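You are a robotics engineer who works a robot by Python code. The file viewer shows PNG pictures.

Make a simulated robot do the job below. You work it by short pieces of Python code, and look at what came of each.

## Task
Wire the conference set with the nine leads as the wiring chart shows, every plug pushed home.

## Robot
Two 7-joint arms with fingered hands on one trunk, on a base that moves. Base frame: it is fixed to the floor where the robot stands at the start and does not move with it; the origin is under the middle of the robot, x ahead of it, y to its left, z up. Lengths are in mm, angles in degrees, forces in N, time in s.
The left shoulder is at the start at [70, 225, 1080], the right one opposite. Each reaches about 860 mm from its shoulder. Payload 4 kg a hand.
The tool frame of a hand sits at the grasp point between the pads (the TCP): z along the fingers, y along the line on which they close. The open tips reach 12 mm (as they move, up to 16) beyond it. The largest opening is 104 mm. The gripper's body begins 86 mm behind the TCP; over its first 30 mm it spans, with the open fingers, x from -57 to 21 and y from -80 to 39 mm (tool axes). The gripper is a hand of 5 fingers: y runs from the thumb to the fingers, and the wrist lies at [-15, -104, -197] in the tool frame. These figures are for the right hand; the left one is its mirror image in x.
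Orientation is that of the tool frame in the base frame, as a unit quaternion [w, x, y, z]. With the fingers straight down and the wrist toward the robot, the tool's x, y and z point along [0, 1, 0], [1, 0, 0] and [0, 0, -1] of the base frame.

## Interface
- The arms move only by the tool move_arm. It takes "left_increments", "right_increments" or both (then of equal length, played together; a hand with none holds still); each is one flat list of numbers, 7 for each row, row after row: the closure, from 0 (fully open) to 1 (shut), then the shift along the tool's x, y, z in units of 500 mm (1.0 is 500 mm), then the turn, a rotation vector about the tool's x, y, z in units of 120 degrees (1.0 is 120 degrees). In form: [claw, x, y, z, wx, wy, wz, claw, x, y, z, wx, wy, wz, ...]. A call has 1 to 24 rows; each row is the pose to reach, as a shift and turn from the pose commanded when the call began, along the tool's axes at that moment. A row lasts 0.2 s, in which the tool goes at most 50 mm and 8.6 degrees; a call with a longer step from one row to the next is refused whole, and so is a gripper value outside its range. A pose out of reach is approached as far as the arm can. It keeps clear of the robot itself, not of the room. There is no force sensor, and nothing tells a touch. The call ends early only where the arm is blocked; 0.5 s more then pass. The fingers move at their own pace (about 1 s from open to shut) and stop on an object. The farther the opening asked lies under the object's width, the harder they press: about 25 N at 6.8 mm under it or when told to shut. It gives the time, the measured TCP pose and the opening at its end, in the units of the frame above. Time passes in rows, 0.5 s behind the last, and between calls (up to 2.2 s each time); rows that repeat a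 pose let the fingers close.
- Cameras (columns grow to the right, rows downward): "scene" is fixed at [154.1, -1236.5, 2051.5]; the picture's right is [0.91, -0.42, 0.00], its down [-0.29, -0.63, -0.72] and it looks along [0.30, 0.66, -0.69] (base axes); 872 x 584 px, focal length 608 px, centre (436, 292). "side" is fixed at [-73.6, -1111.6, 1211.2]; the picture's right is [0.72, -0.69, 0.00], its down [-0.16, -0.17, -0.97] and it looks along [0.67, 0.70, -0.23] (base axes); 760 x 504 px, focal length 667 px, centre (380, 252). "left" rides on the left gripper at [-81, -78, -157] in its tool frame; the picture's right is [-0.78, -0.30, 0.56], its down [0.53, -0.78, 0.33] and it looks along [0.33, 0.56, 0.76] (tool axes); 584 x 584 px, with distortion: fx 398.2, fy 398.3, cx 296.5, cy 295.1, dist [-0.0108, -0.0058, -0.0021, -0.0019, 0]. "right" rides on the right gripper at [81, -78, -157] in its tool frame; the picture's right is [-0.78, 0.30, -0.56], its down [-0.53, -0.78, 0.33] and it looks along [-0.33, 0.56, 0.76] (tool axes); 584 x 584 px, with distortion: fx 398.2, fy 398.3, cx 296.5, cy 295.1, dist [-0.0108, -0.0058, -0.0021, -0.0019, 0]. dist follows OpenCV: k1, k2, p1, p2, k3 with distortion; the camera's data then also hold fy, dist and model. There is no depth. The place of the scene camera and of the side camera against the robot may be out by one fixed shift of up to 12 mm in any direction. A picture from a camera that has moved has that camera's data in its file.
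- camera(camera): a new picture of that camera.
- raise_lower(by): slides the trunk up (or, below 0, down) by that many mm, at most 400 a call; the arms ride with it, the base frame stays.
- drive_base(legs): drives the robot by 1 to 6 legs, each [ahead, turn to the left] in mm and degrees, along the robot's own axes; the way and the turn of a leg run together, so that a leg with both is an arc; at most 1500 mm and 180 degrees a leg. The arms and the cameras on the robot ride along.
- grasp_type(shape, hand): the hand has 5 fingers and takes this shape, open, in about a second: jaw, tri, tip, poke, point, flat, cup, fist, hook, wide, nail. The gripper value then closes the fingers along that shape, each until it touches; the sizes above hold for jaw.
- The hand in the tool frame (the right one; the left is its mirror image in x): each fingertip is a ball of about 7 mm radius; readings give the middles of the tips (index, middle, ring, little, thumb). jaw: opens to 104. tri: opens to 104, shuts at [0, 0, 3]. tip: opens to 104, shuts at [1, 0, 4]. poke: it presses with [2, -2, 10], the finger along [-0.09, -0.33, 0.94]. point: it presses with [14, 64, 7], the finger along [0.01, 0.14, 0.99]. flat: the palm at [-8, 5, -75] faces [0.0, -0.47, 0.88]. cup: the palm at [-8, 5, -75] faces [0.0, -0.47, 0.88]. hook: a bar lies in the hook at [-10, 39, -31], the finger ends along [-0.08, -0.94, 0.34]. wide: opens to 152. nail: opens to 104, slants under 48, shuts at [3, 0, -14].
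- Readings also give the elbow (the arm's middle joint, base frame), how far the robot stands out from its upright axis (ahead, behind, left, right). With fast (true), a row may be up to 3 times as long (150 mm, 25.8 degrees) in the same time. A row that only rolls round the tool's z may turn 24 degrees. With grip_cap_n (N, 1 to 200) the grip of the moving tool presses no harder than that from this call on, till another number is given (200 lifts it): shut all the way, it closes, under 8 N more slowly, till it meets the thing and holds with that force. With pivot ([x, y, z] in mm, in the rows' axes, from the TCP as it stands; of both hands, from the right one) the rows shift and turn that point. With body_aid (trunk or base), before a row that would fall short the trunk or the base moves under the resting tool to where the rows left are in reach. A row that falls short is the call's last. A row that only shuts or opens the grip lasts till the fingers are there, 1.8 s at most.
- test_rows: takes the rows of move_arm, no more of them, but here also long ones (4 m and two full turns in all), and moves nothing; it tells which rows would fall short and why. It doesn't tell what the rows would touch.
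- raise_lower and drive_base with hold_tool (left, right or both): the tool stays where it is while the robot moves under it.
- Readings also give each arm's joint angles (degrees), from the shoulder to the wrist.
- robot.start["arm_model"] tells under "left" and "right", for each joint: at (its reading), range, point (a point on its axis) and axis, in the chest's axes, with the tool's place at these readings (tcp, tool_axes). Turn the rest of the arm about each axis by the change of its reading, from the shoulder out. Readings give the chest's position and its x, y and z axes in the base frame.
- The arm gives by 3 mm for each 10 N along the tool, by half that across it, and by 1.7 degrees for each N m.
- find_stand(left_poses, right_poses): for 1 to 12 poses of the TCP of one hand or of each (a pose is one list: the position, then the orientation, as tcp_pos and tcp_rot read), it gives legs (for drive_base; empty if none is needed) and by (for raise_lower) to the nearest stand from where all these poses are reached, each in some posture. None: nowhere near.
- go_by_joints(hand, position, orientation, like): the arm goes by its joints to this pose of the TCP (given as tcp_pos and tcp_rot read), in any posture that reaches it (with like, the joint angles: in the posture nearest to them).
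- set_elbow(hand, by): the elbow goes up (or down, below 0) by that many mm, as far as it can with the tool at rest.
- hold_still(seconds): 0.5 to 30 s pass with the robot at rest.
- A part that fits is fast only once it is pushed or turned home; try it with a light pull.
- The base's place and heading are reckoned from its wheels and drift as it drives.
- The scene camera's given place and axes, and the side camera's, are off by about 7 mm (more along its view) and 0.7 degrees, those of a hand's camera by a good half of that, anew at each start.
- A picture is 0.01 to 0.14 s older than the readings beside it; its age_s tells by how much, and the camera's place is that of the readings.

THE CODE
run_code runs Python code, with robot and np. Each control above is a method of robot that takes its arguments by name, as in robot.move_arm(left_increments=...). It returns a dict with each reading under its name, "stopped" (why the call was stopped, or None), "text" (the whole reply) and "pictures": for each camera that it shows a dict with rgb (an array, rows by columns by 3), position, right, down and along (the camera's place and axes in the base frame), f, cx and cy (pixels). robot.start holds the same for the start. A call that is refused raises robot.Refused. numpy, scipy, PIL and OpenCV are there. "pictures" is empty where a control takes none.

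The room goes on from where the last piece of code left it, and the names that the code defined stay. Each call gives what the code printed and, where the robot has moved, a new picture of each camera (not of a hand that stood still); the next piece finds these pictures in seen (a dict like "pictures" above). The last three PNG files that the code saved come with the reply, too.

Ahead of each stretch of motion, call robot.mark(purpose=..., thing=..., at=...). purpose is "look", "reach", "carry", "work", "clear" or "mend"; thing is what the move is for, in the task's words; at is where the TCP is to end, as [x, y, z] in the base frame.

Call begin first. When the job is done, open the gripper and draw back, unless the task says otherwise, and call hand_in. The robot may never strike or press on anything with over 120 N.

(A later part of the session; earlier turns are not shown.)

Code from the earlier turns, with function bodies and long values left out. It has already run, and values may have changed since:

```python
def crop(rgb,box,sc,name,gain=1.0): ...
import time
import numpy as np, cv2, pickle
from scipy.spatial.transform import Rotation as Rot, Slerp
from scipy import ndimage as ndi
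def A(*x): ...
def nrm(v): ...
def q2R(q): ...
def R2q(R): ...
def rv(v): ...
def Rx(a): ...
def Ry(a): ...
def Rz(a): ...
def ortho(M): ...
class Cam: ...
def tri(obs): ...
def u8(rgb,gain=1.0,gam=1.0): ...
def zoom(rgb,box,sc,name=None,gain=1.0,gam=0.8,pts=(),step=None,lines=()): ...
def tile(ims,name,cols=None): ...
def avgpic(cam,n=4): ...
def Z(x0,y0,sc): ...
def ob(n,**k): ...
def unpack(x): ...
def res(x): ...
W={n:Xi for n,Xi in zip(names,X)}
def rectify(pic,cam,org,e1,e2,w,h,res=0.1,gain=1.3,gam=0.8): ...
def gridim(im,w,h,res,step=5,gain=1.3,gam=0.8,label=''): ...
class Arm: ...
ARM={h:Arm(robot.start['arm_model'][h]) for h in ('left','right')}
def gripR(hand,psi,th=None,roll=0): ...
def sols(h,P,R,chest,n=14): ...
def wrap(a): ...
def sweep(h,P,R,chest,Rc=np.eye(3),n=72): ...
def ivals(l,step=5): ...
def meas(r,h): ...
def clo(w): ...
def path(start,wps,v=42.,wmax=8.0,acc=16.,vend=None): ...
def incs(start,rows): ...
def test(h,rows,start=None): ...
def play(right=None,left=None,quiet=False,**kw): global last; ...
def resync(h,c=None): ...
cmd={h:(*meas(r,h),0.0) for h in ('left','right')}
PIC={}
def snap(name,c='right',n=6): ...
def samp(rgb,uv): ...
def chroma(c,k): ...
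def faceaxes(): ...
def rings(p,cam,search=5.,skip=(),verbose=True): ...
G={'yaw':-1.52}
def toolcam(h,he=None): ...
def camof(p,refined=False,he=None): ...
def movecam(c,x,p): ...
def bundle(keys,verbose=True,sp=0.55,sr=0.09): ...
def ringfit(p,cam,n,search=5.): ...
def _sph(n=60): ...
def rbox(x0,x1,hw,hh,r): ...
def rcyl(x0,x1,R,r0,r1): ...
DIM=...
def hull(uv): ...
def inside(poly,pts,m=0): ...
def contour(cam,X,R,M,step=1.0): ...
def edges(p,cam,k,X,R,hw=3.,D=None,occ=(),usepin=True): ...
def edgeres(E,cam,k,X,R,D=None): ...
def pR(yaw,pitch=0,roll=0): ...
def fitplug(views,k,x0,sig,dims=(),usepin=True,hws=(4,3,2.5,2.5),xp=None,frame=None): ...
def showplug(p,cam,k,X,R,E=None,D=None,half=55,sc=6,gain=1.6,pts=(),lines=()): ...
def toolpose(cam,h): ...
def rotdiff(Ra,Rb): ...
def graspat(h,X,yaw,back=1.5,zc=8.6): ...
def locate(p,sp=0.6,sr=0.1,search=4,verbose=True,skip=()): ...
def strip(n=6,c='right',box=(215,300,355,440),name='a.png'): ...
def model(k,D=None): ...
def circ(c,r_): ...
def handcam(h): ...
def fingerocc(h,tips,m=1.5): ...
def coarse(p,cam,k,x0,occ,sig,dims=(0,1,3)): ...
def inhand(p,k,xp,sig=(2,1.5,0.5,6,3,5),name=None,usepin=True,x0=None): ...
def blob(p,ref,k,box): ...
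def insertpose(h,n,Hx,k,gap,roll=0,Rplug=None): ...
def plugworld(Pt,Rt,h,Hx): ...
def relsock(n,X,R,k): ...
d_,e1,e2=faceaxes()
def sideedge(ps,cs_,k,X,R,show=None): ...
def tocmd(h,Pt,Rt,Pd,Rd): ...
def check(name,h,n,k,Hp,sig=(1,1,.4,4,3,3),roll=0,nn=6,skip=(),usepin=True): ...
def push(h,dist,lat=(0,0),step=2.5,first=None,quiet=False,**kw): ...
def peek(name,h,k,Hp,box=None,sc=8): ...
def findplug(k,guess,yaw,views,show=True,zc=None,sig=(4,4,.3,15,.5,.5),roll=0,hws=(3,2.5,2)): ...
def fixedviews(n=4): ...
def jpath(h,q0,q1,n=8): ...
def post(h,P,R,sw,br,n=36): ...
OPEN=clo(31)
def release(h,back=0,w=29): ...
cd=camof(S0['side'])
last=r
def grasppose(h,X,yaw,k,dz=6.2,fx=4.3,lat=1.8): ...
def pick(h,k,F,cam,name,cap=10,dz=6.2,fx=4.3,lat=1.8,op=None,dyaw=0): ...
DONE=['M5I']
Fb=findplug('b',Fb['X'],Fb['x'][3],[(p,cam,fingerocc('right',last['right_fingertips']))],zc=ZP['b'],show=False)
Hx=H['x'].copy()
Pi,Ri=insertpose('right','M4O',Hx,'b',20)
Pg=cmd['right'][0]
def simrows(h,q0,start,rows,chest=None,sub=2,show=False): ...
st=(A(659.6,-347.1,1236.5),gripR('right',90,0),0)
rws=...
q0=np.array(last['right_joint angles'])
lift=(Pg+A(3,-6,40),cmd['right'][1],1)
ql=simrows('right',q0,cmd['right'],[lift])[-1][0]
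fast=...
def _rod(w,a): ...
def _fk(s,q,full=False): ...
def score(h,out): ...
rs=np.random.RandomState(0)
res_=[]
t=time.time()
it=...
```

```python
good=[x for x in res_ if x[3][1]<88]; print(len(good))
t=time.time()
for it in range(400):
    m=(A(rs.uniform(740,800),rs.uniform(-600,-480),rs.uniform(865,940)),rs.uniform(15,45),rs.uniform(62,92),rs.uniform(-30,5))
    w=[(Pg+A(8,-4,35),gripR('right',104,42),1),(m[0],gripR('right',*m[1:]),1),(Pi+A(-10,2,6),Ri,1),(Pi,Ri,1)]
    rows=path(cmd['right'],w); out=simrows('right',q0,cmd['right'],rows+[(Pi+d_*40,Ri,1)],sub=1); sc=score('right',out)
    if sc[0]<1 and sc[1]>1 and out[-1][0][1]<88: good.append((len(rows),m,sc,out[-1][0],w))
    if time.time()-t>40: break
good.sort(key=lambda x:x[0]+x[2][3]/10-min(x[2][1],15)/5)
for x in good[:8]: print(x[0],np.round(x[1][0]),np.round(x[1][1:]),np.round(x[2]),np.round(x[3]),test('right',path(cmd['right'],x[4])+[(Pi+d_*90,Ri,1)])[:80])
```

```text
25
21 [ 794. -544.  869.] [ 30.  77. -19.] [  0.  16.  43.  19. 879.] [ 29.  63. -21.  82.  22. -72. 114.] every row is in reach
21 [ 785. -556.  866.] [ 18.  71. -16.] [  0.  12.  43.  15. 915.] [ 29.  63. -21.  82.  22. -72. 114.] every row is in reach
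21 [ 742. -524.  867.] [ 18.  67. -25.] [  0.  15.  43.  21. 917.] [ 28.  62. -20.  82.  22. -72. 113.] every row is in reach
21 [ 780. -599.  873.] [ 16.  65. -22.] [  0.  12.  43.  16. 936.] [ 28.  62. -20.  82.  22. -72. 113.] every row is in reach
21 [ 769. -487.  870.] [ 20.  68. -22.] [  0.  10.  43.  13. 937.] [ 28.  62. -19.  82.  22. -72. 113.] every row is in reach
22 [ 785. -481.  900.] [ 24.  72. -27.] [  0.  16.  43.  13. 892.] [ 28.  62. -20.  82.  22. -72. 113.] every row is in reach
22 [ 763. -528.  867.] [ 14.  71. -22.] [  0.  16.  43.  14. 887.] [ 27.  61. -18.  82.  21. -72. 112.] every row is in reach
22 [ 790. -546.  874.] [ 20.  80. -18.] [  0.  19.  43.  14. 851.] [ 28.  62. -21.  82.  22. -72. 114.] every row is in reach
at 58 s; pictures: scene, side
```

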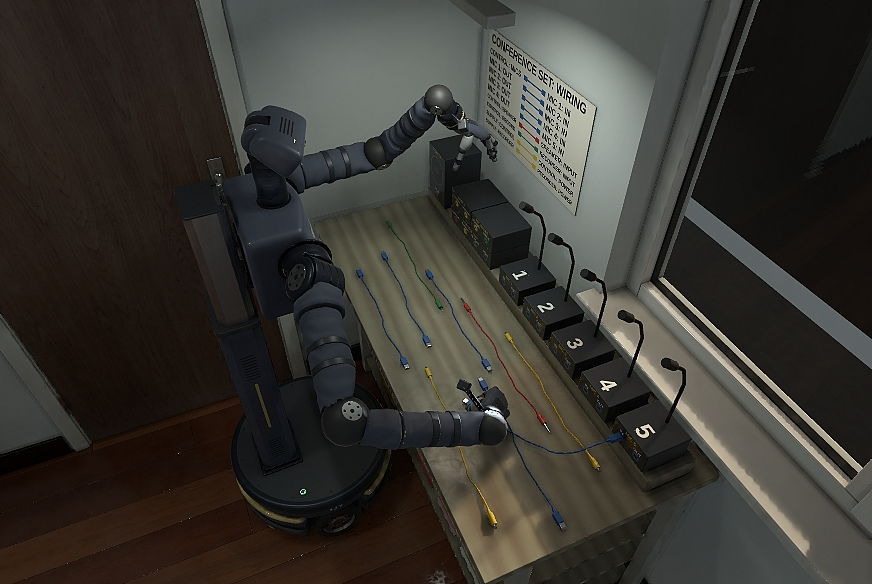

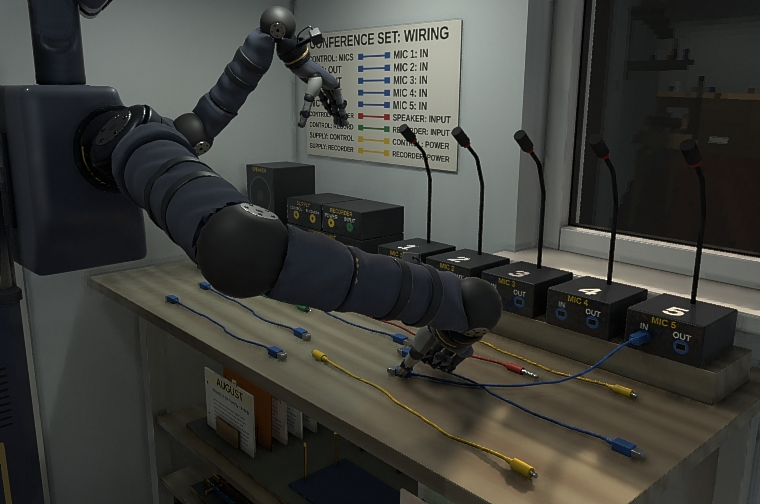

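```python
col=r'''
HS=np.array([[0,22,3,7],[0,-23,3,8],[3,28,-15,8],[5,32,-38,9],[8,30,-68,11],[-12,30,-30,9],[-10,8,-28,8],[-30,28,-35,9],[-28,2,-33,8],[-46,22,-45,8],[-42,2,-42,8],[-48,25,-72,11],[0,-30,-22,10],[2,-38,-55,14],[3,-40,-85,20],[-15,0,-95,28],[-40,-5,-95,20],[-15,-40,-125,38],[-15,-72,-155,44],[-15,-104,-197,50],[81,-78,-157,24],[45,-78,-165,14]],float)
def bodypts(h,q,chest):
    P,R,pts,_=ARM[h].fk(q,True); S=HS.copy()
    if h=='left': S[:,0]*=-1
    X=P+chest+S[:,:3]@R.T; sh,el,wr=pts[1]+chest,pts[3]+chest,pts[5]+chest
    arm=[sh+(el-sh)*t for t in (.3,.55,.8,1)]+[el+(wr-el)*t for t in (.2,.4,.6,.8)]
    return np.r_[X,arm],np.r_[S[:,3],[55,55,55,58,50,48,45,42]]
def obst(X):
    Y=(X-A(G['x0'],0,0))@Rz(G['yaw'])
    def box(x0,x1,y0,y1,z0,z1):
        c=A(x0+x1,y0+y1,z0+z1)/2; e=A(x1-x0,y1-y0,z1-z0)/2; q=np.abs(Y-c)-e
        return np.linalg.norm(np.maximum(q,0),axis=1)+np.minimum(q.max(1),0)
    o={'table':box(-412,170,-850,440,750,782.3),'mics':box(0,130,-815,-120,780,893),'plinth':box(0,130,-815,420,780,833),'stack':box(0,130,-68,212,780,956),'speaker':box(0,130,262,398,780,1023),'wall':438-Y[:,1],'back':150-Y[:,0],'handle':box(-700,-530,375,440,950,1080)}
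    o['gooseneck']=np.min([np.minimum(box(0,110,y-14,y+14,1080,1155),box(80,110,y-6,y+6,880,1100)) for y in -178-140*np.arange(5)],0)
    return o
def clear(h,out,other=True,chest=None,oq=None):
    chest=np.array(last['chest position']) if chest is None else chest; best={}
    oh='left' if h=='right' else 'right'
    for i,o in enumerate(out):
        X,r_=bodypts(h,o[0],chest); D={k:(v-r_) for k,v in obst(X).items()}
        if other:
            Xo,ro=bodypts(oh,last[oh+'_joint angles'] if oq is None else oq[min(i,len(oq)-1)][0],chest); D['other arm']=(np.linalg.norm(X[:,None]-Xo[None],axis=2)-ro[None]).min(1)-r_
        for k,v in D.items():
            if k not in best or v.min()<best[k][0]: best[k]=(round(float(v.min())),i,int(v.argmin()))
    return {k:v for k,v in best.items() if v[0]<45}
def vet(h,rows,extra=(),show=False):
    out=simrows(h,last[h+'_joint angles'],cmd[h],list(rows)+list(extra),show=show); sc=score(h,out); tt=test(h,list(rows)+list(extra))
    print('%d rows; sim err %.1f margin %.0f end %.0f step %.0f elbow %.0f'%(len(rows),*sc),'q',np.round(out[len(rows)-1][0]),'\n  clear',clear(h,out[:len(rows)]),'\n ',tt[:160])
    return 'every' in tt and sc[0]<2
'''
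open('col.py','w').write(col); exec(col)
w=[(Pg+A(8,-4,35),gripR('right',104,42),1),(A(780,-556,880),gripR('right',19,71,-18),1),(Pi+A(-10,2,6),Ri,1),(Pi,Ri,1)]
rows=path(cmd['right'],w,vend=8)
if vet('right',rows,[(Pi+d_*45,Ri,1)]):
    robot.mark(purpose='carry',thing='blue plug to MIC 4: OUT',at=[840,-627,862])
    r=play(right=rows)
    Pt,Rt,H2,rel=check('j1','right','M4O','b',Hx,sig=(1.5,1,.4,4,5,3),skip=DONE)
```

```text
22 rows; sim err 0.0 margin 9 end 9 step 15 elbow 920 q [-46. 113.  11.  91.  45. -48. 156.] 
  clear {'table': (11, 0, 1), 'mics': (38, 21, 1)} 
  every row is in reach
r t62.7 [ 809.6 -627.8  862. ] err [ 1.06 -1.06  0.07] [0.02 0.12 0.14] w 9.8 q [ 16.  70. -15.  91.  26. -71. 119.] el [ 382. -530. 1010.] cz 1118.9
located [-1.43 -0.02 -0.87 -0.02  0.01  0.02] {'M4I': ([-0.03, 0.0], 65), 'M4O': ([0.04, -0.01], 67), 'M5O': ([-0.06, 0.02], 57)}
in hand [ 3.84  2.41 -6.19 -0.32 -4.94 -3.05] sd [0.13 0.21 0.39 0.57 1.09 1.92] mad 0.15 124 tip [28.96  2.27 -8.36]
true-cmd [-0.31 -0.13 -0.66] tip rel M4O (array([-20.45,  -1.29,  -4.12]), array([-2.18, -7.83, -1.92]))
at 63 s; pictures: scene, right, side, a.png
```

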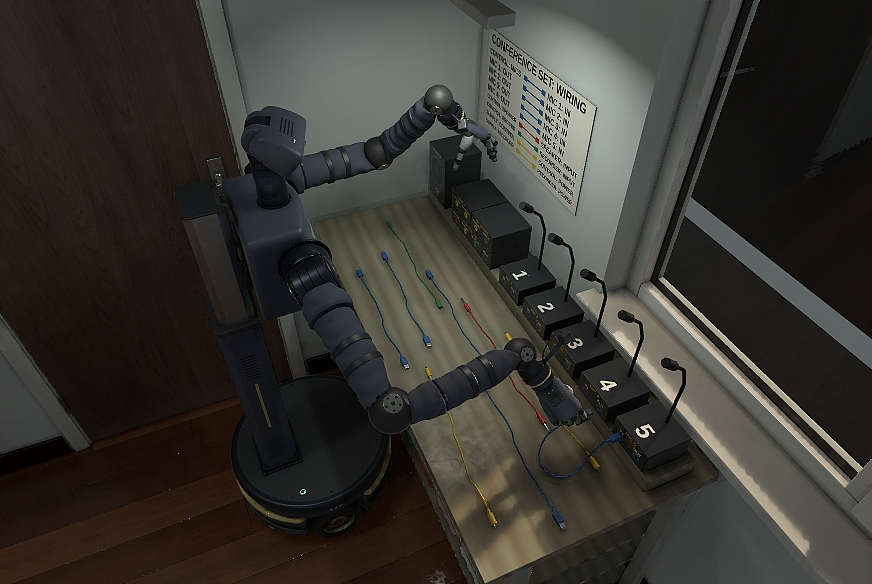

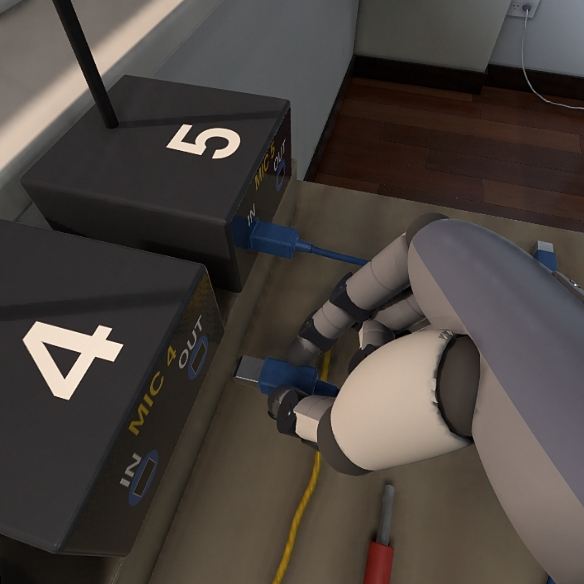

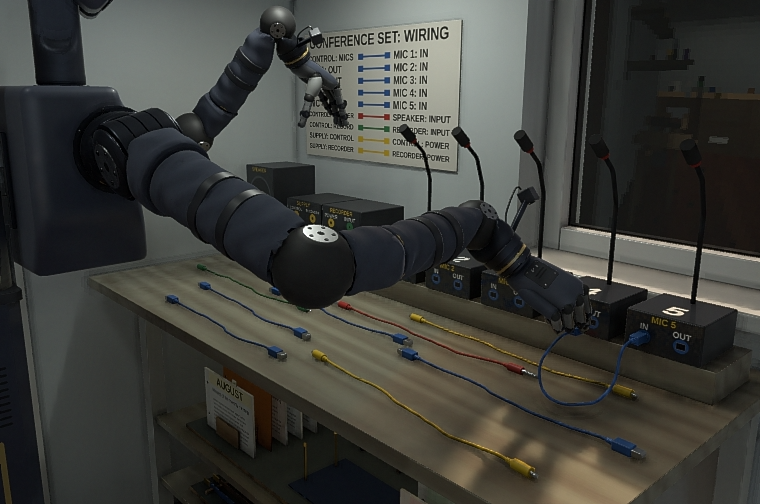

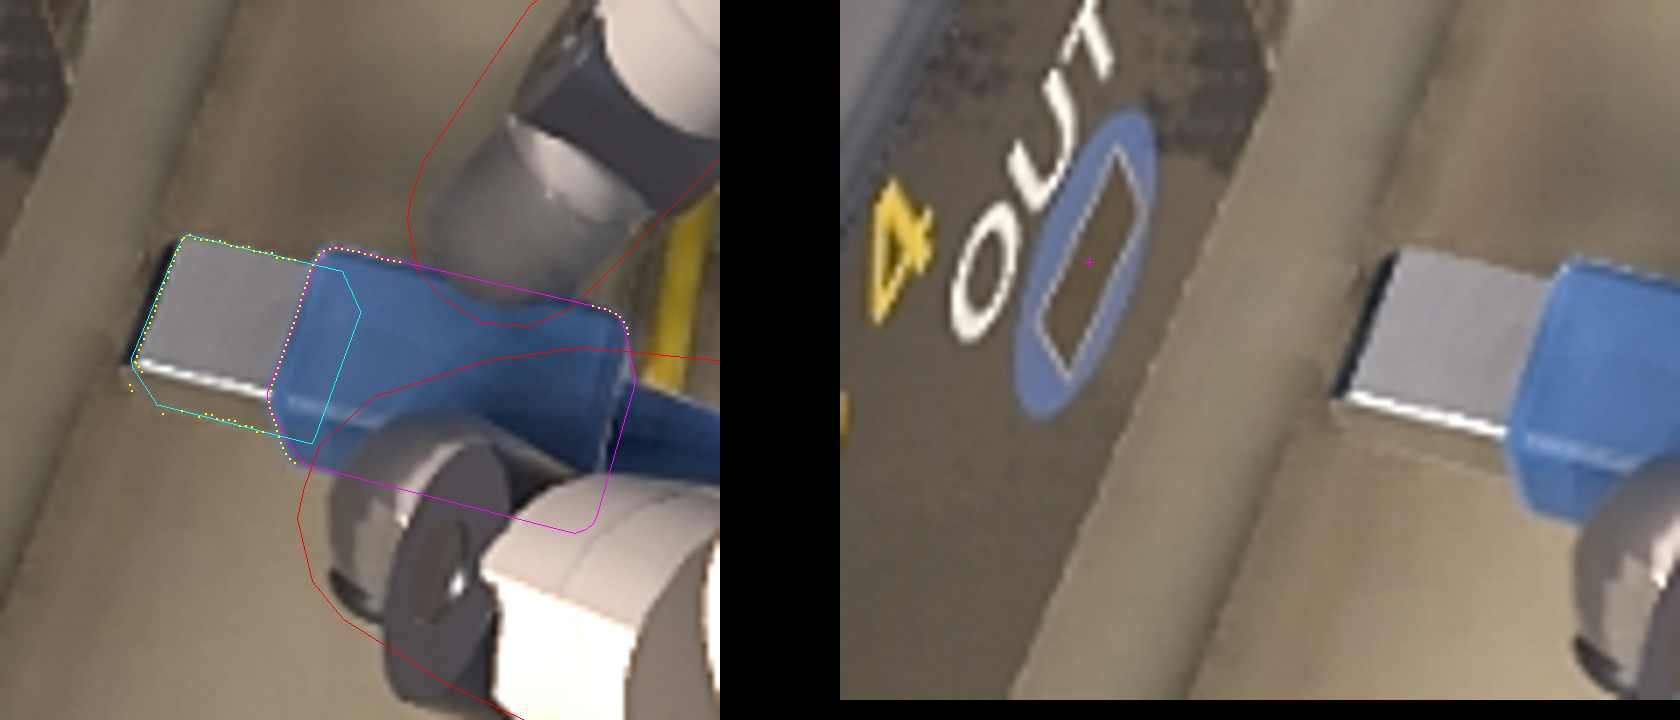

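```python
plug3=r'''
_model_sil=model
def shellpts(D):
    L=D['L']; e=L+D['pf']; w,h=D['pw'],D['ph']
    return np.array([[L+3,-w,h],[e-1,-w,h],[L+3,w,h],[e-1,w,h],[e,-w+1.5,h],[e,w-1.5,h],[L+2.5,w,-h],[e-1,w,-h],[L+2.5,-w,-h],[e-1,-w,-h],[L+6,0,h]])
def depart(rgb,uv,nn,hw):
    s=np.arange(-hw-1.5,hw+1.01,0.2); c=samp(rgb,uv[:,None]+nn[:,None]*s[None,:,None]); c=ndi.uniform_filter1d(c,3,axis=0)
    ref=c[:,:6].mean(1,keepdims=True); g=np.linalg.norm(np.gradient(c,0.2,axis=1),axis=2); g=ndi.gaussian_filter1d(g,1.5,axis=1)
    e=np.full(len(uv),np.nan)
    for i in range(len(uv)):
        gi=g[i]; pk=[j for j in range(3,len(s)-1) if gi[j]>=gi[j-1] and gi[j]>gi[j+1] and gi[j]>max(7,0.55*gi.max())]
        if pk:
            j=pk[0]; dd=gi[j-1]-2*gi[j]+gi[j+1]; e[i]=s[j]+0.2*0.5*(gi[j-1]-gi[j+1])/dd if dd<0 else s[j]
    return e
_edges0=edges
def edges(p,cam,k,X,R,hw=3.,D=None,occ=(),usepin=True):
    if k!='b' or not usepin: return _edges0(p,cam,k,X,R,hw,D,occ,usepin)
    out=_edges0(p,cam,k,X,R,hw,D,occ,False); M=shellpts(D or DIM[k]); U=cam.proj(X+M@R.T); near=1 if (cam.C-X)@R[:,1]>0 else -1
    for a,b,w in ([(0,1,1.),(4,5,1.),(6,7,.5)] if near>0 else [(2,3,1.),(4,5,1.),(8,9,.5)]):
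        n=int(np.linalg.norm(U[b]-U[a])); t=np.linspace(0,1,max(n,3))[:,None]; uv=U[a]*(1-t)+U[b]*t; tt=nrm(U[b]-U[a]); nn=A(tt[1],-tt[0]); nn*=np.sign(nn@(U[a]-U[10])); nn=np.tile(nn,(len(t),1))
        e=depart(p['rgb'],uv,nn,min(hw,2.) if w==1 else 1.); ok=~np.isnan(e)
        out.append((2,np.full(ok.sum(),a),np.full(ok.sum(),b),t[ok],(uv+nn*e[:,None])[ok],nn[ok],np.full(ok.sum(),w)))
    return out
def edgeres(E,cam,k,X,R,D=None):
    Ms=list(model(k,D))+([shellpts(D or DIM[k])] if k=='b' else []); r=[]
    for m,a,b,t,uv,nn,w in E:
        if len(a)==0: continue
        M=Ms[m]; r.append(((cam.proj(X+(M[a]*(1-t)+M[b]*t)@R.T)-uv)*nn).sum(1)*w)
    return np.concatenate(r)
'''
open('plug3.py','w').write(plug3); exec(plug3); DIM['b']['pf']=10.8
ims=[]
for k,x0 in (('g1',[823.9,179.3,788.6,91,0,0]),('h1',[823.9,179.3,788.6,91,0,0]),('h2',Fb['x'][:6])):
    F=fitplug([(PIC[k],camof(PIC[k],True),())],'b',x0,[2,2,.05,3,.05,.05],dims=('L','w','h','pf','pw','ph')); print(k,F['x'],F['mad'])
    ims.append(showplug(PIC[k],camof(PIC[k],True),'b',F['X'],F['R'],F['Es'][0],F['D'],half=50,sc=6))
tile(ims,'a.png')
```

```text
g1 [823.94 179.29 788.6   91.41  -0.    -0.    12.66   7.29   6.69  10.56   5.99   3.86] 0.04681335629201154
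h1 [823.9  179.32 788.6   91.26  -0.    -0.    12.78   7.38   6.6   10.8    5.88   3.96] 0.0394076562016583
h2 [ 613.39 -450.89  788.6   110.2     0.01    0.     12.68    7.4     6.8    10.94    5.05    3.73] 0.05837457826004358
at 63 s; pictures: a.png
```

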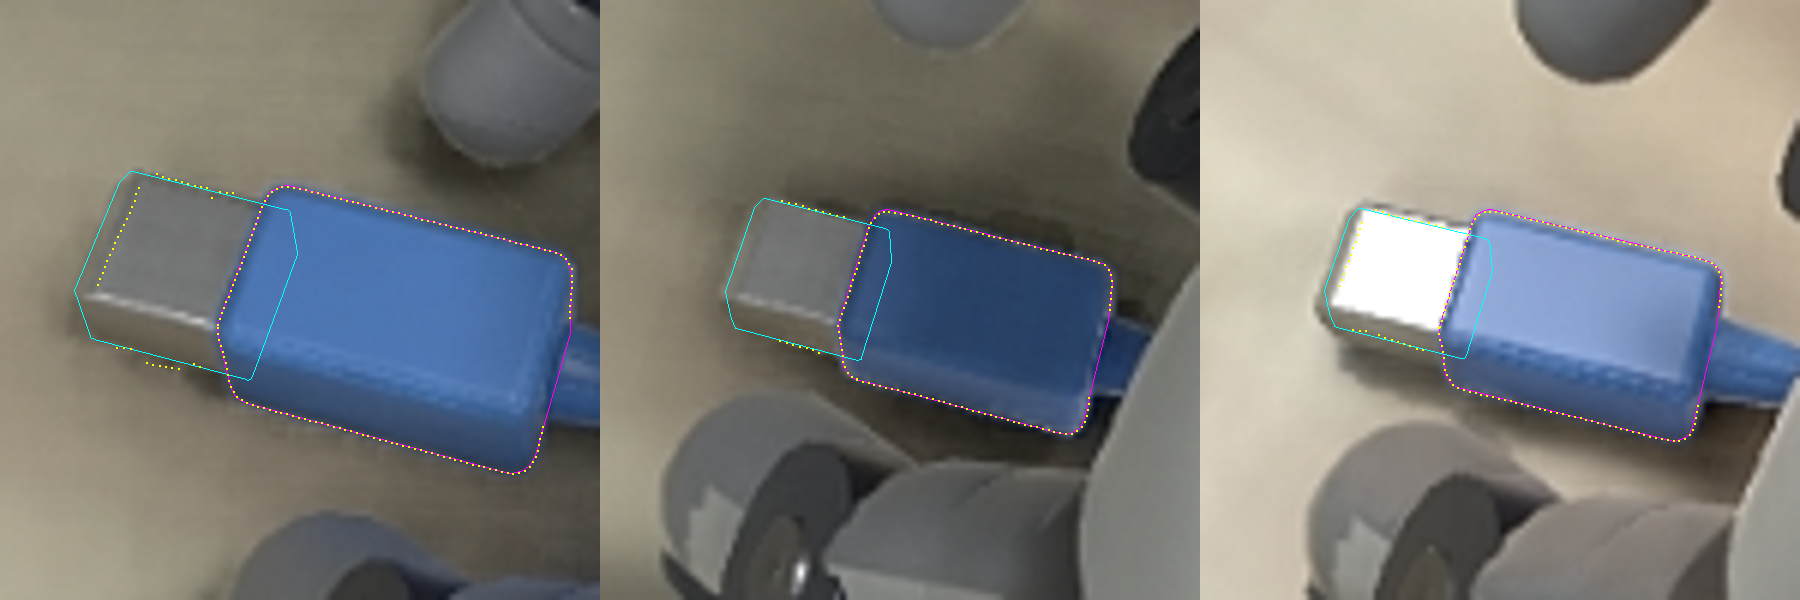

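```python
DIM['b'].update(pf=10.6,L=12.7,w=7.3,h=6.7,pw=6.0,ph=3.9)
ims=[]
for k,z in (('c3',-6.6),('t1',-6.4),('i1',-6.4),('i2',-6.4),('c4',-6.2),('j1',-6.2)):
    print(k,end=' '); Hh=inhand(PIC[k],'b',[5,3,z,1,0,0],sig=(2,2,.4,5,8,4)); ims.append(Hh['im'].resize((540,540)))
tile(ims,'a.png',3)
p=PIC['j1']; cam=camof(p,True); Pt,Rt=toolpose(cam,'right'); X,R=plugworld(Pt,Rt,'right',Hh['x']); print(relsock('M4O',X,R,'b'))
ps=avgpic('side',6); sideedge(ps,cd,'b',X,R); showplug(ps,cd,'b',X,R,half=25,sc=14,gain=2).save('b.png')
```

```text
c3 in hand [ 5.27  2.11 -6.53  0.9   1.63  1.76] sd [0.13 0.21 0.39 0.62 1.11 1.84] mad 0.08 104 tip [30.45  2.5  -5.81]
t1 in hand [ 6.78  2.12 -6.22  1.32  7.71  0.93] sd [0.15 0.21 0.39 0.76 1.41 1.84] mad 0.13 108 tip [31.74  2.7  -2.84]
i1 in hand [ 6.5   1.98 -6.27  2.44  6.49  0.73] sd [0.15 0.21 0.39 0.81 1.47 2.02] mad 0.15 108 tip [31.51  3.05 -3.42]
i2 in hand [ 6.49  2.04 -6.25  2.08  6.63  1.2 ] sd [0.14 0.22 0.39 0.87 1.42 2.03] mad 0.13 98 tip [31.51  2.95 -3.34]
c4 in hand [ 3.72  2.61 -6.21  2.29  1.28 -0.96] sd [0.12 0.19 0.37 0.62 1.1  1.77] mad 0.11 108 tip [28.89  3.62 -5.65]
j1 in hand [ 4.3   2.49 -6.11  3.95  4.32 -3.64] sd [0.14 0.2  0.39 0.66 1.27 1.84] mad 0.16 107 tip [29.37  4.22 -4.21]
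(array([-19.76,   0.55,   0.04]), array([ 1.9 ,  1.51, -2.31]))
580.9,333.0:1.01(22)  580.4,333.2:0.87(26)  580.0,333.5:0.71(31)  579.5,333.7:0.58(35)  579.1,333.9:0.44(38)  578.6,334.1:0.33(40)  578.2,334.4:0.22(42)  577.8,334.6:0.16(43)  577.3,334.8:0.09(42)  576.9,335.1:0.03(42)  576.4,335.3:-0.05(41)  576.0,335.5:-0.16(41)  575.5,335.6:-0.31(43)  575.0,335.5:-0.21(42)  574.5,335.4:-0.18(41)  574.0,335.2:-0.13(40)  573.5,335.1:-0.11(38)  573.1,335.0:-0.09(36)  572.6,334.9:-0.05(34)  572.1,334.8:-0.03(32)  571.6,334.6:0.01(31)  571.1,334.5:0.06(29)  570.6,334.4:0.13(28)  570.1,334.3:0.23(26)  569.7,334.2:0.35(24)  569.2,334.0:0.50(22)  568.7,333.9:0.69(21)
at 63 s; pictures: a.png, b.png
```

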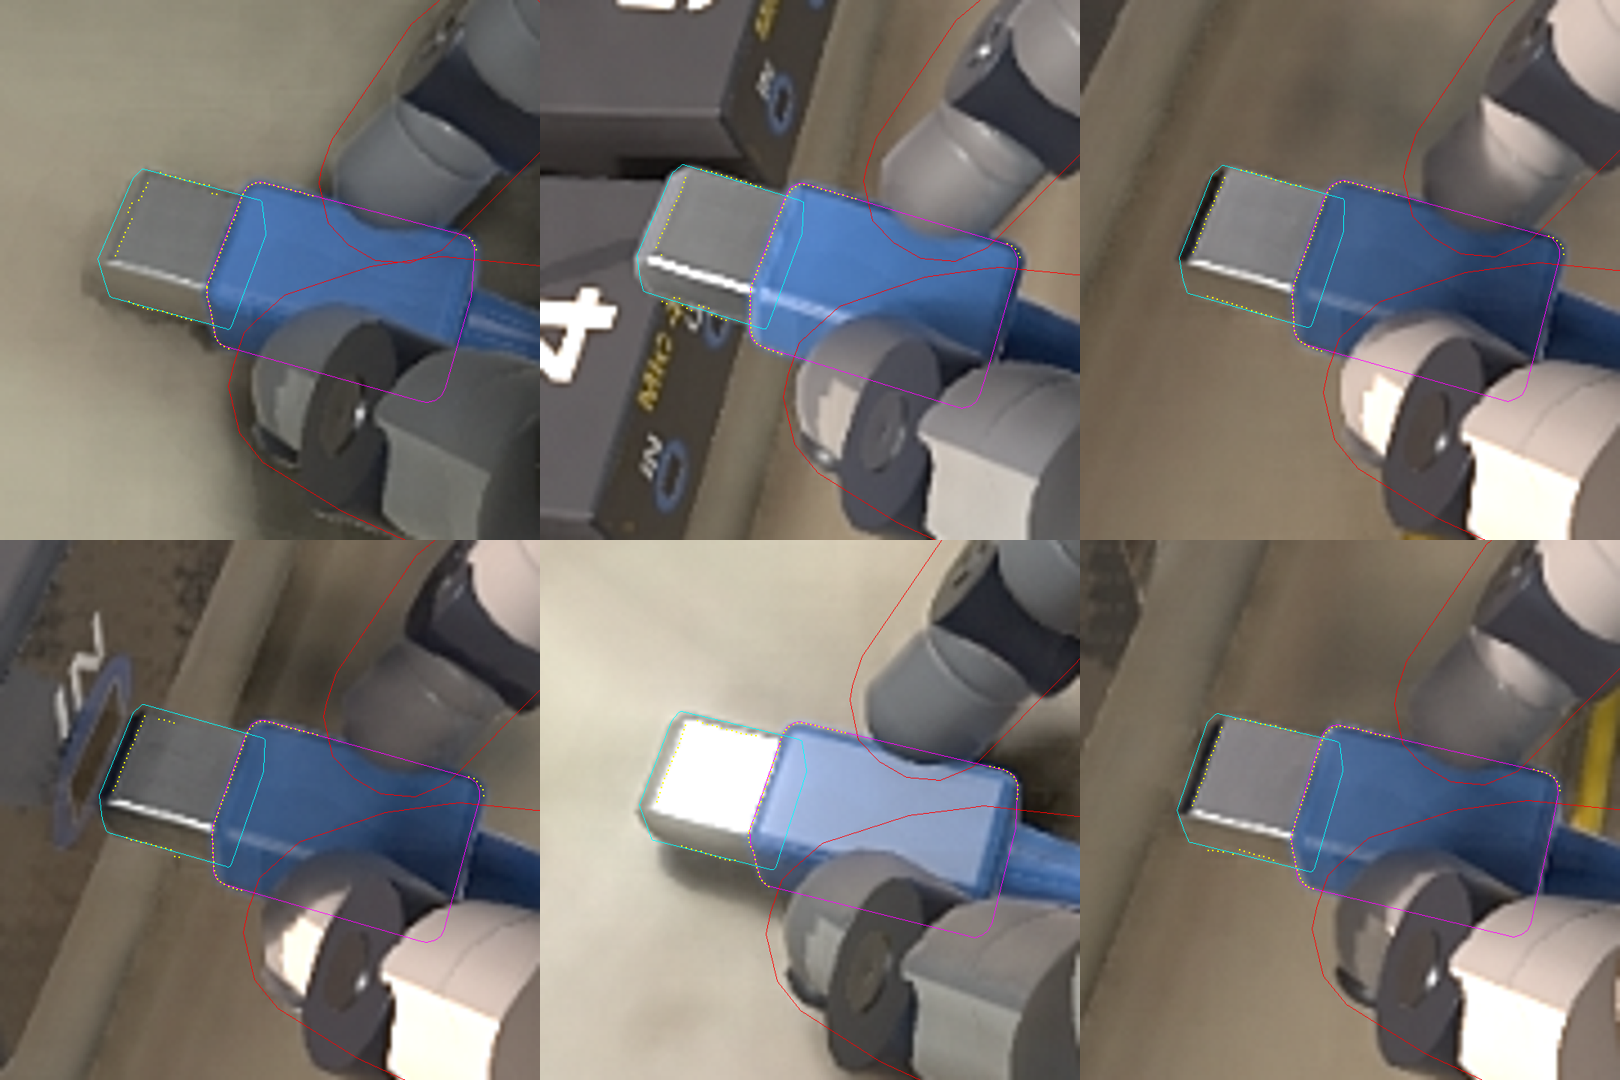

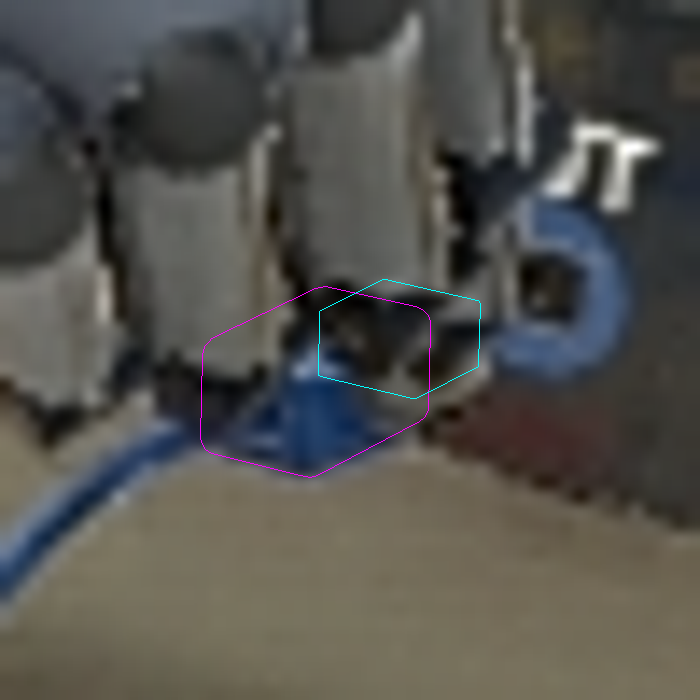

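```python
def approach(h,n,k,Pt,Rt,Hx,gap=3.,cap=13,roll=0):
    Pd,Rd=insertpose(h,n,Hx,k,gap,roll); rows=path(cmd[h],[tocmd(h,Pt,Rt,Pd,Rd)],v=12,acc=7)
    tt=test(h,rows+[(rows[-1][0]+d_*(DIM[k]['pl']+20),*rows[-1][1:])])
    if 'every' not in tt: print(tt); return None
    return play(**{h:rows},grip_cap_n=cap)
def debias(x,b=1.0): x=x.copy(); x[4]-=b; x[3]-=0.42*b; return x
d_,e1,e2=faceaxes()
robot.mark(purpose='work',thing='blue plug into MIC 4: OUT',at=[841,-628,862])
r=approach('right','M4O','b',Pt,Rt,debias(Hh['x'])); print(r['right_fingertips'])
Pt,Rt,H3,rel=check('j2','right','M4O','b',Hh['x'],skip=DONE)
```

```text
r t63.7 [ 825.1 -626.1  863.3] err [-0.16  0.98  0.81] [-0.    0.02  0.07] w 9.4 q [ 23.  65. -16.  87.  26. -74. 116.] el [ 400. -522.  995.] cz 1118.9
[[1.3, 10.9, 3.4], [-8.5, -3.3, -58.9], [-25.0, -4.0, -65.7], [-36.7, -6.4, -69.9], [0.1, -14.2, 3.4]]
located [ 0.93 -1.7  -0.03 -0.02  0.   -0.04] {'M4I': ([0.01, 0.04], 65), 'M4O': ([0.0, -0.23], 56), 'M5O': ([-0.04, 0.08], 53)}
in hand [ 4.47  2.53 -6.03  3.44  4.54 -5.46] sd [0.14 0.2  0.38 0.68 1.33 1.56] mad 0.20 105 tip [29.54  4.03 -4.04]
true-cmd [-0.72  0.63 -0.08] tip rel M4O (array([-3.26,  0.61,  1.12]), array([-0.35,  1.1 , -1.86]))
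at 64 s; pictures: scene, right, side, a.png
```

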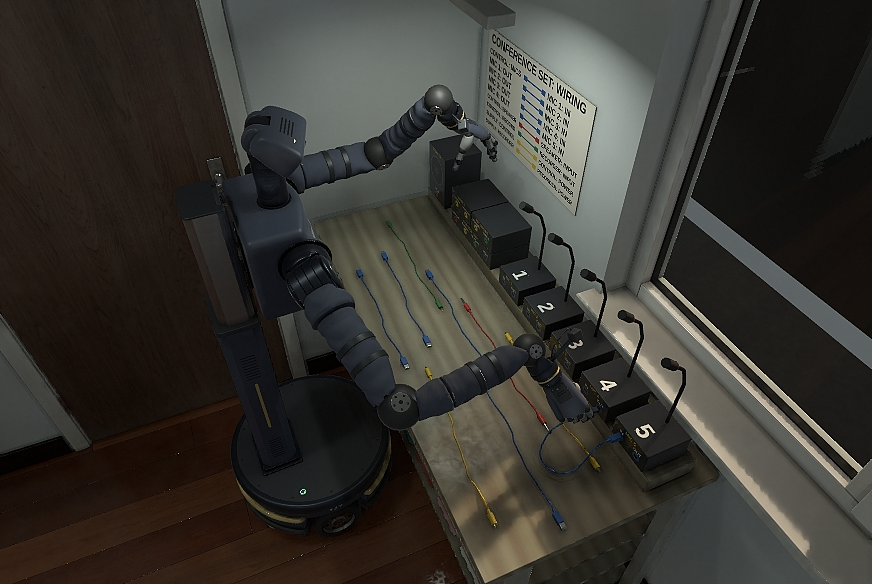

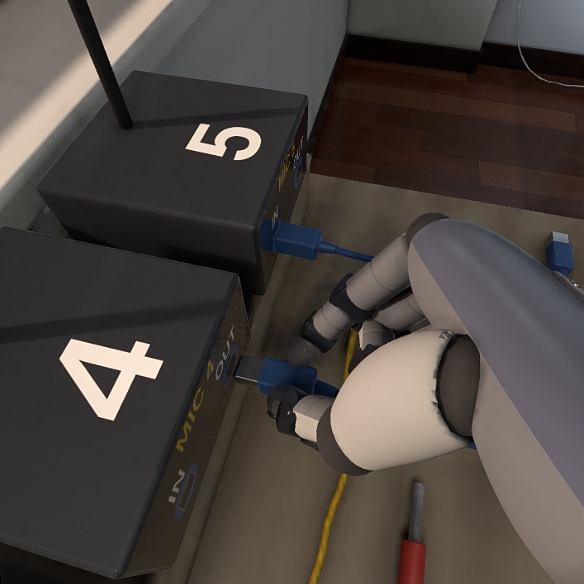

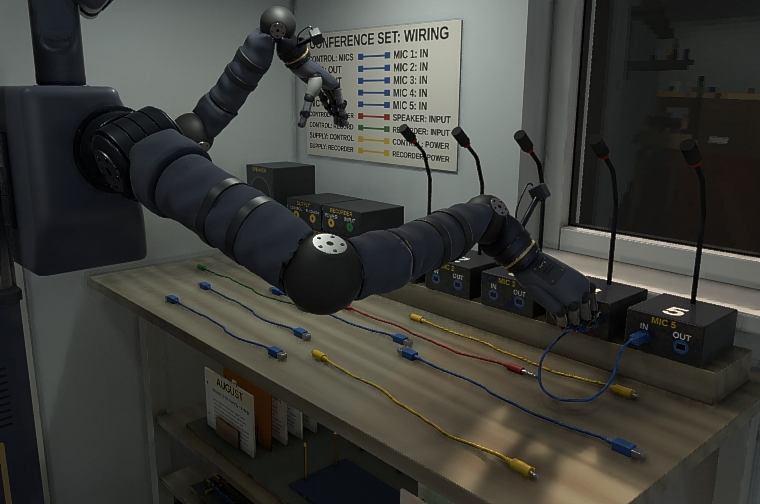

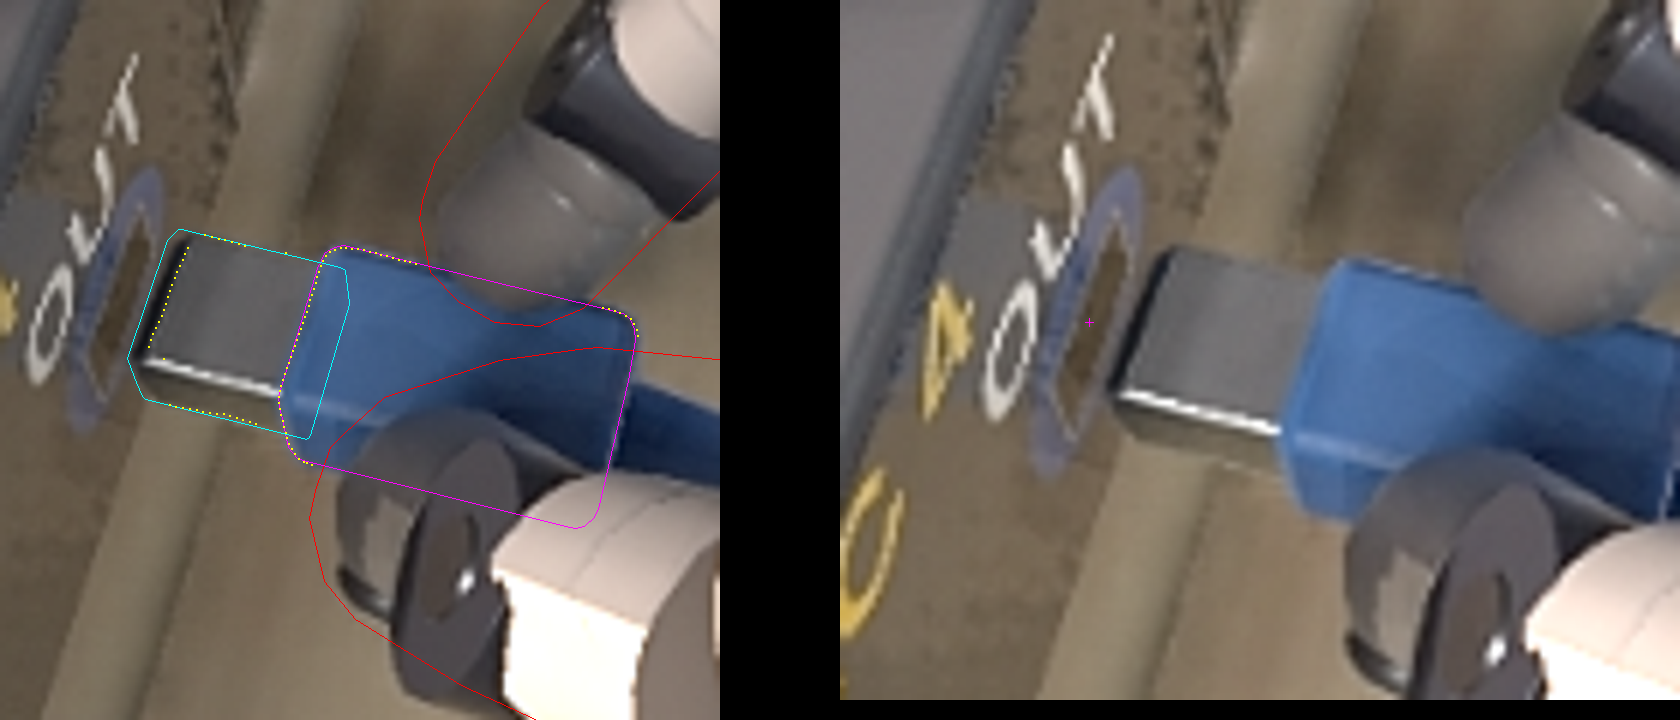

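```python
def homepic(name,h):
    p=snap(name,h,4); box=(222,325,342,415) if h=='right' else (251,325,371,415)
    return zoom(p['rgb'],box,6,None,2.4,step=10)
def pushhome(h,n,k,rel,Hp,name,bias=(0.2,0.45),over=10.,cap=14,enter=6.5):
    gap=-rel[0][0]; depth=DIM[k]['pl']-0.3; P0=meas(last,h)[0]
    push(h,gap+enter,lat=(-rel[0][1]+bias[0],-rel[0][2]+bias[1]),first=min(1.5,gap/2),step=3)
    Pt,Rt,Hn,rel2=check(name+'a',h,n,k,Hp,sig=(1.5,1,.4,4,2,2),skip=DONE+[n],nn=3,usepin=False)
    im1=zoom(PIC[name+'a']['rgb'],(212,325,332,415) if h=='right' else (261,325,381,415),6,None,2.4,step=10)
    if rel2[0][0]<1.6: print('not seen to enter'); im1.save('b.png'); return False
    sg=1 if h=='right' else -1
    r=push(h,depth+over-enter,lat=(0.3*sg,-0.8),first=2.5,step=2.8,grip_cap_n=cap); print(r[h+'_fingertips'],r['chest axes'][2])
    tile([im1,homepic(name+'b',h)],'b.png'); return True
pushhome('right','M4O','b',rel,H3['x'],'j3')
```

```text
r t64.9 [ 829.6 -628.8  863.6] err [-5.41 -1.04  1.78] [-0.14  0.15 -0.21] w 9.0 q [ 25.  64. -17.  85.  25. -74. 114.] el [ 408. -519.  993.] cz 1119.6
located [ 0.3  -1.31  0.11  0.   -0.   -0.01] {'M4I': ([0.0, 0.04], 58)}
in hand [ 2.12  2.38 -6.04  6.14  2.23 -6.35] sd [0.14 0.19 0.37 0.78 1.42 1.54] mad 0.12 65 tip [27.15  5.08 -5.06]
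true-cmd [-5.79 -1.44  1.68] tip rel M4O (array([-0.88, -0.87,  1.35]), array([ 2.31, -1.14, -2.78]))
not seen to enter
at 65 s; pictures: scene, right, side, a.png, b.png
```

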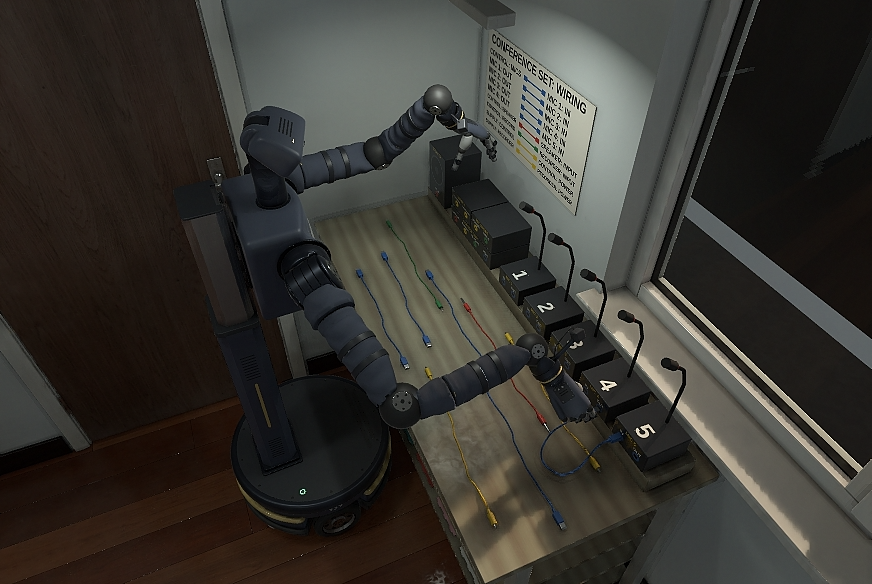

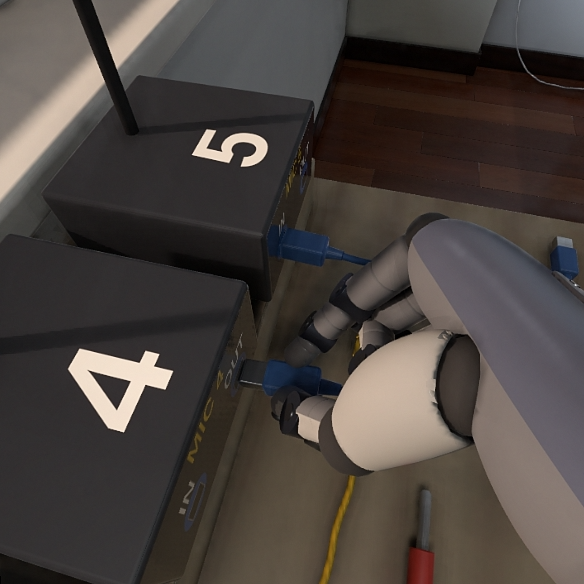

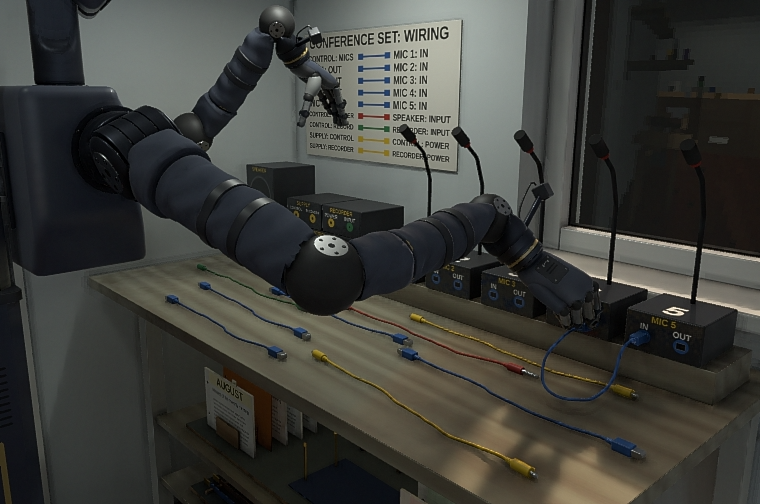

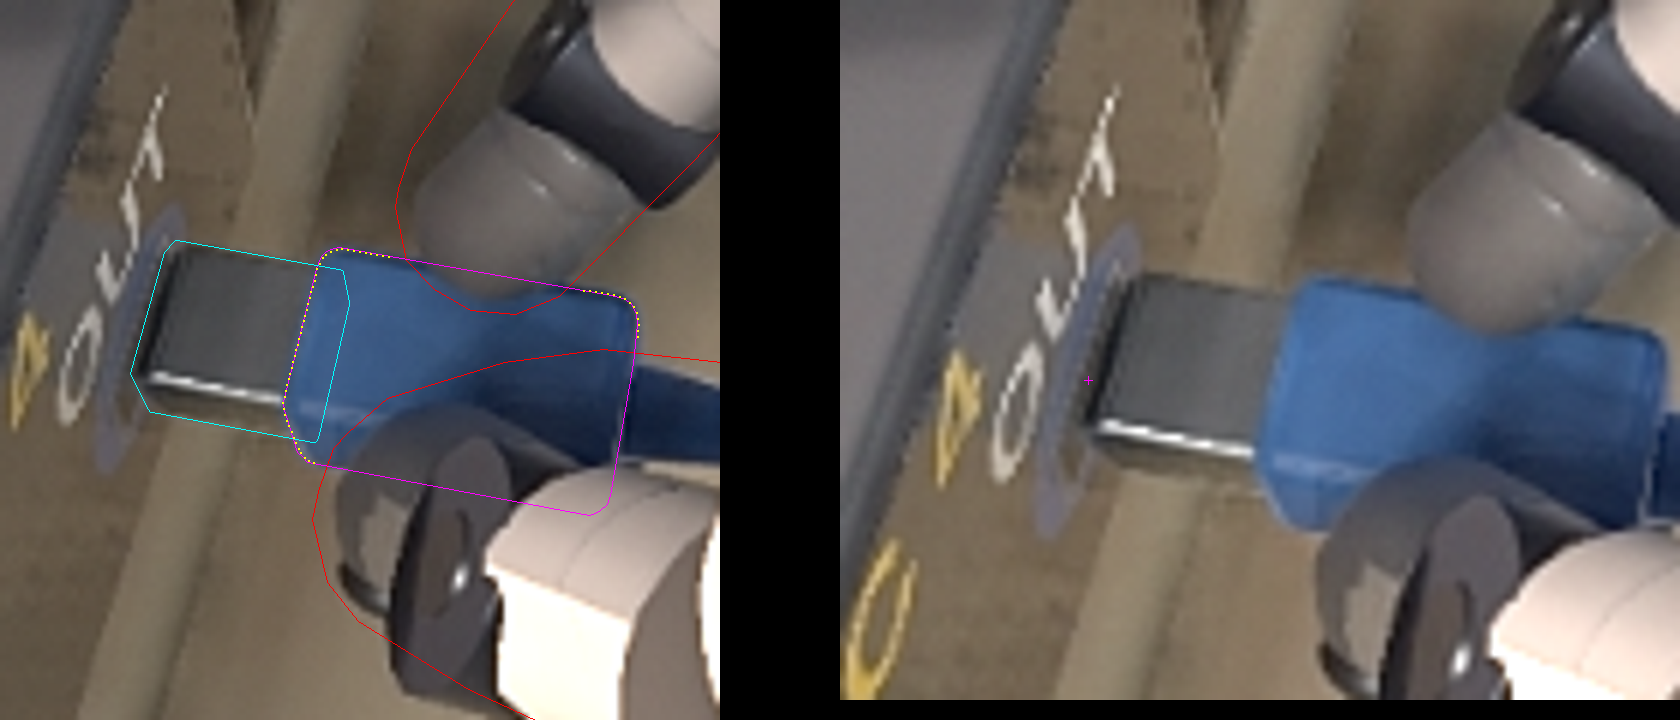

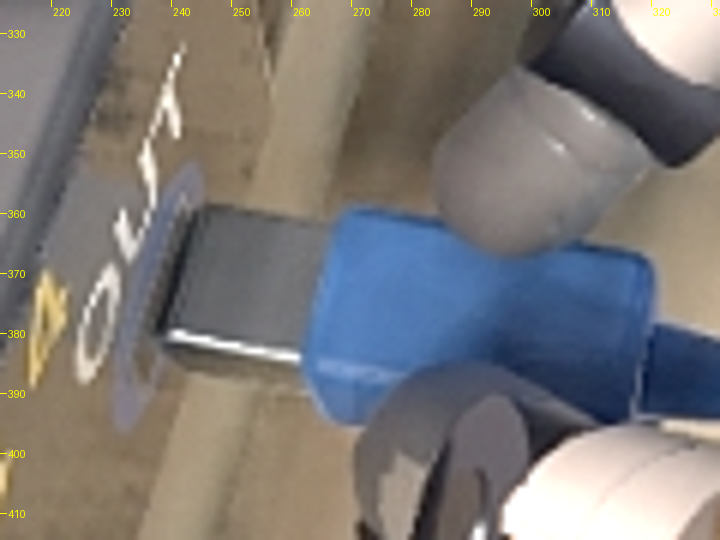

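```python
p=snap('j4',n=8); cam=locate(p,1.5,0.15,skip=DONE+['M4O'])
f=ringfit(p,cam,'M4O',2); print(f)
def mouth(cam,n,w=6.45,h=4.45):
    d,e1,e2=faceaxes(); return cam.proj(np.array([W[n]+a*w*e1+b*h*e2 for a,b in ((1,1),(1,-1),(-1,-1),(-1,1),(1,1))]))
def ringl(cam,n):
    d,e1,e2=faceaxes(); a=np.radians(np.arange(0,361,10))[:,None]; return cam.proj(W[n]+11.1*np.cos(a)*e1+10.3*np.sin(a)*e2)
tile([zoom(p['rgb'],(222,345,282,405),13,None,2.6,step=5),zoom(p['rgb'],(222,345,282,405),13,None,2.6,lines=[(mouth(cam,'M4O'),(255,0,0)),(ringl(cam,'M4O'),(0,255,0))])],'a.png')
tile([zoom(PIC[k]['rgb'],(222,340,332,410),7,None,g,step=10) for k,g in (('c3',1.8),('i2',2.4),('c4',1.1),('j2',2.4))],'b.png',2)
```

```text
located [ 0.3  -1.31  0.11  0.   -0.   -0.01] {'M4I': ([0.0, 0.04], 59)}
{'uv': array([238.1 , 373.68]), 'X': array([ 857.3 , -625.62,  855.6 ]), 'n': 56, 'rms': 0.14501215035603038, 'ab': array([11.  , 10.66]), 'graz': np.float64(0.2143444868044313), 'mmpx': np.float64(0.4926985355992138)}
at 65 s; pictures: a.png, b.png
```

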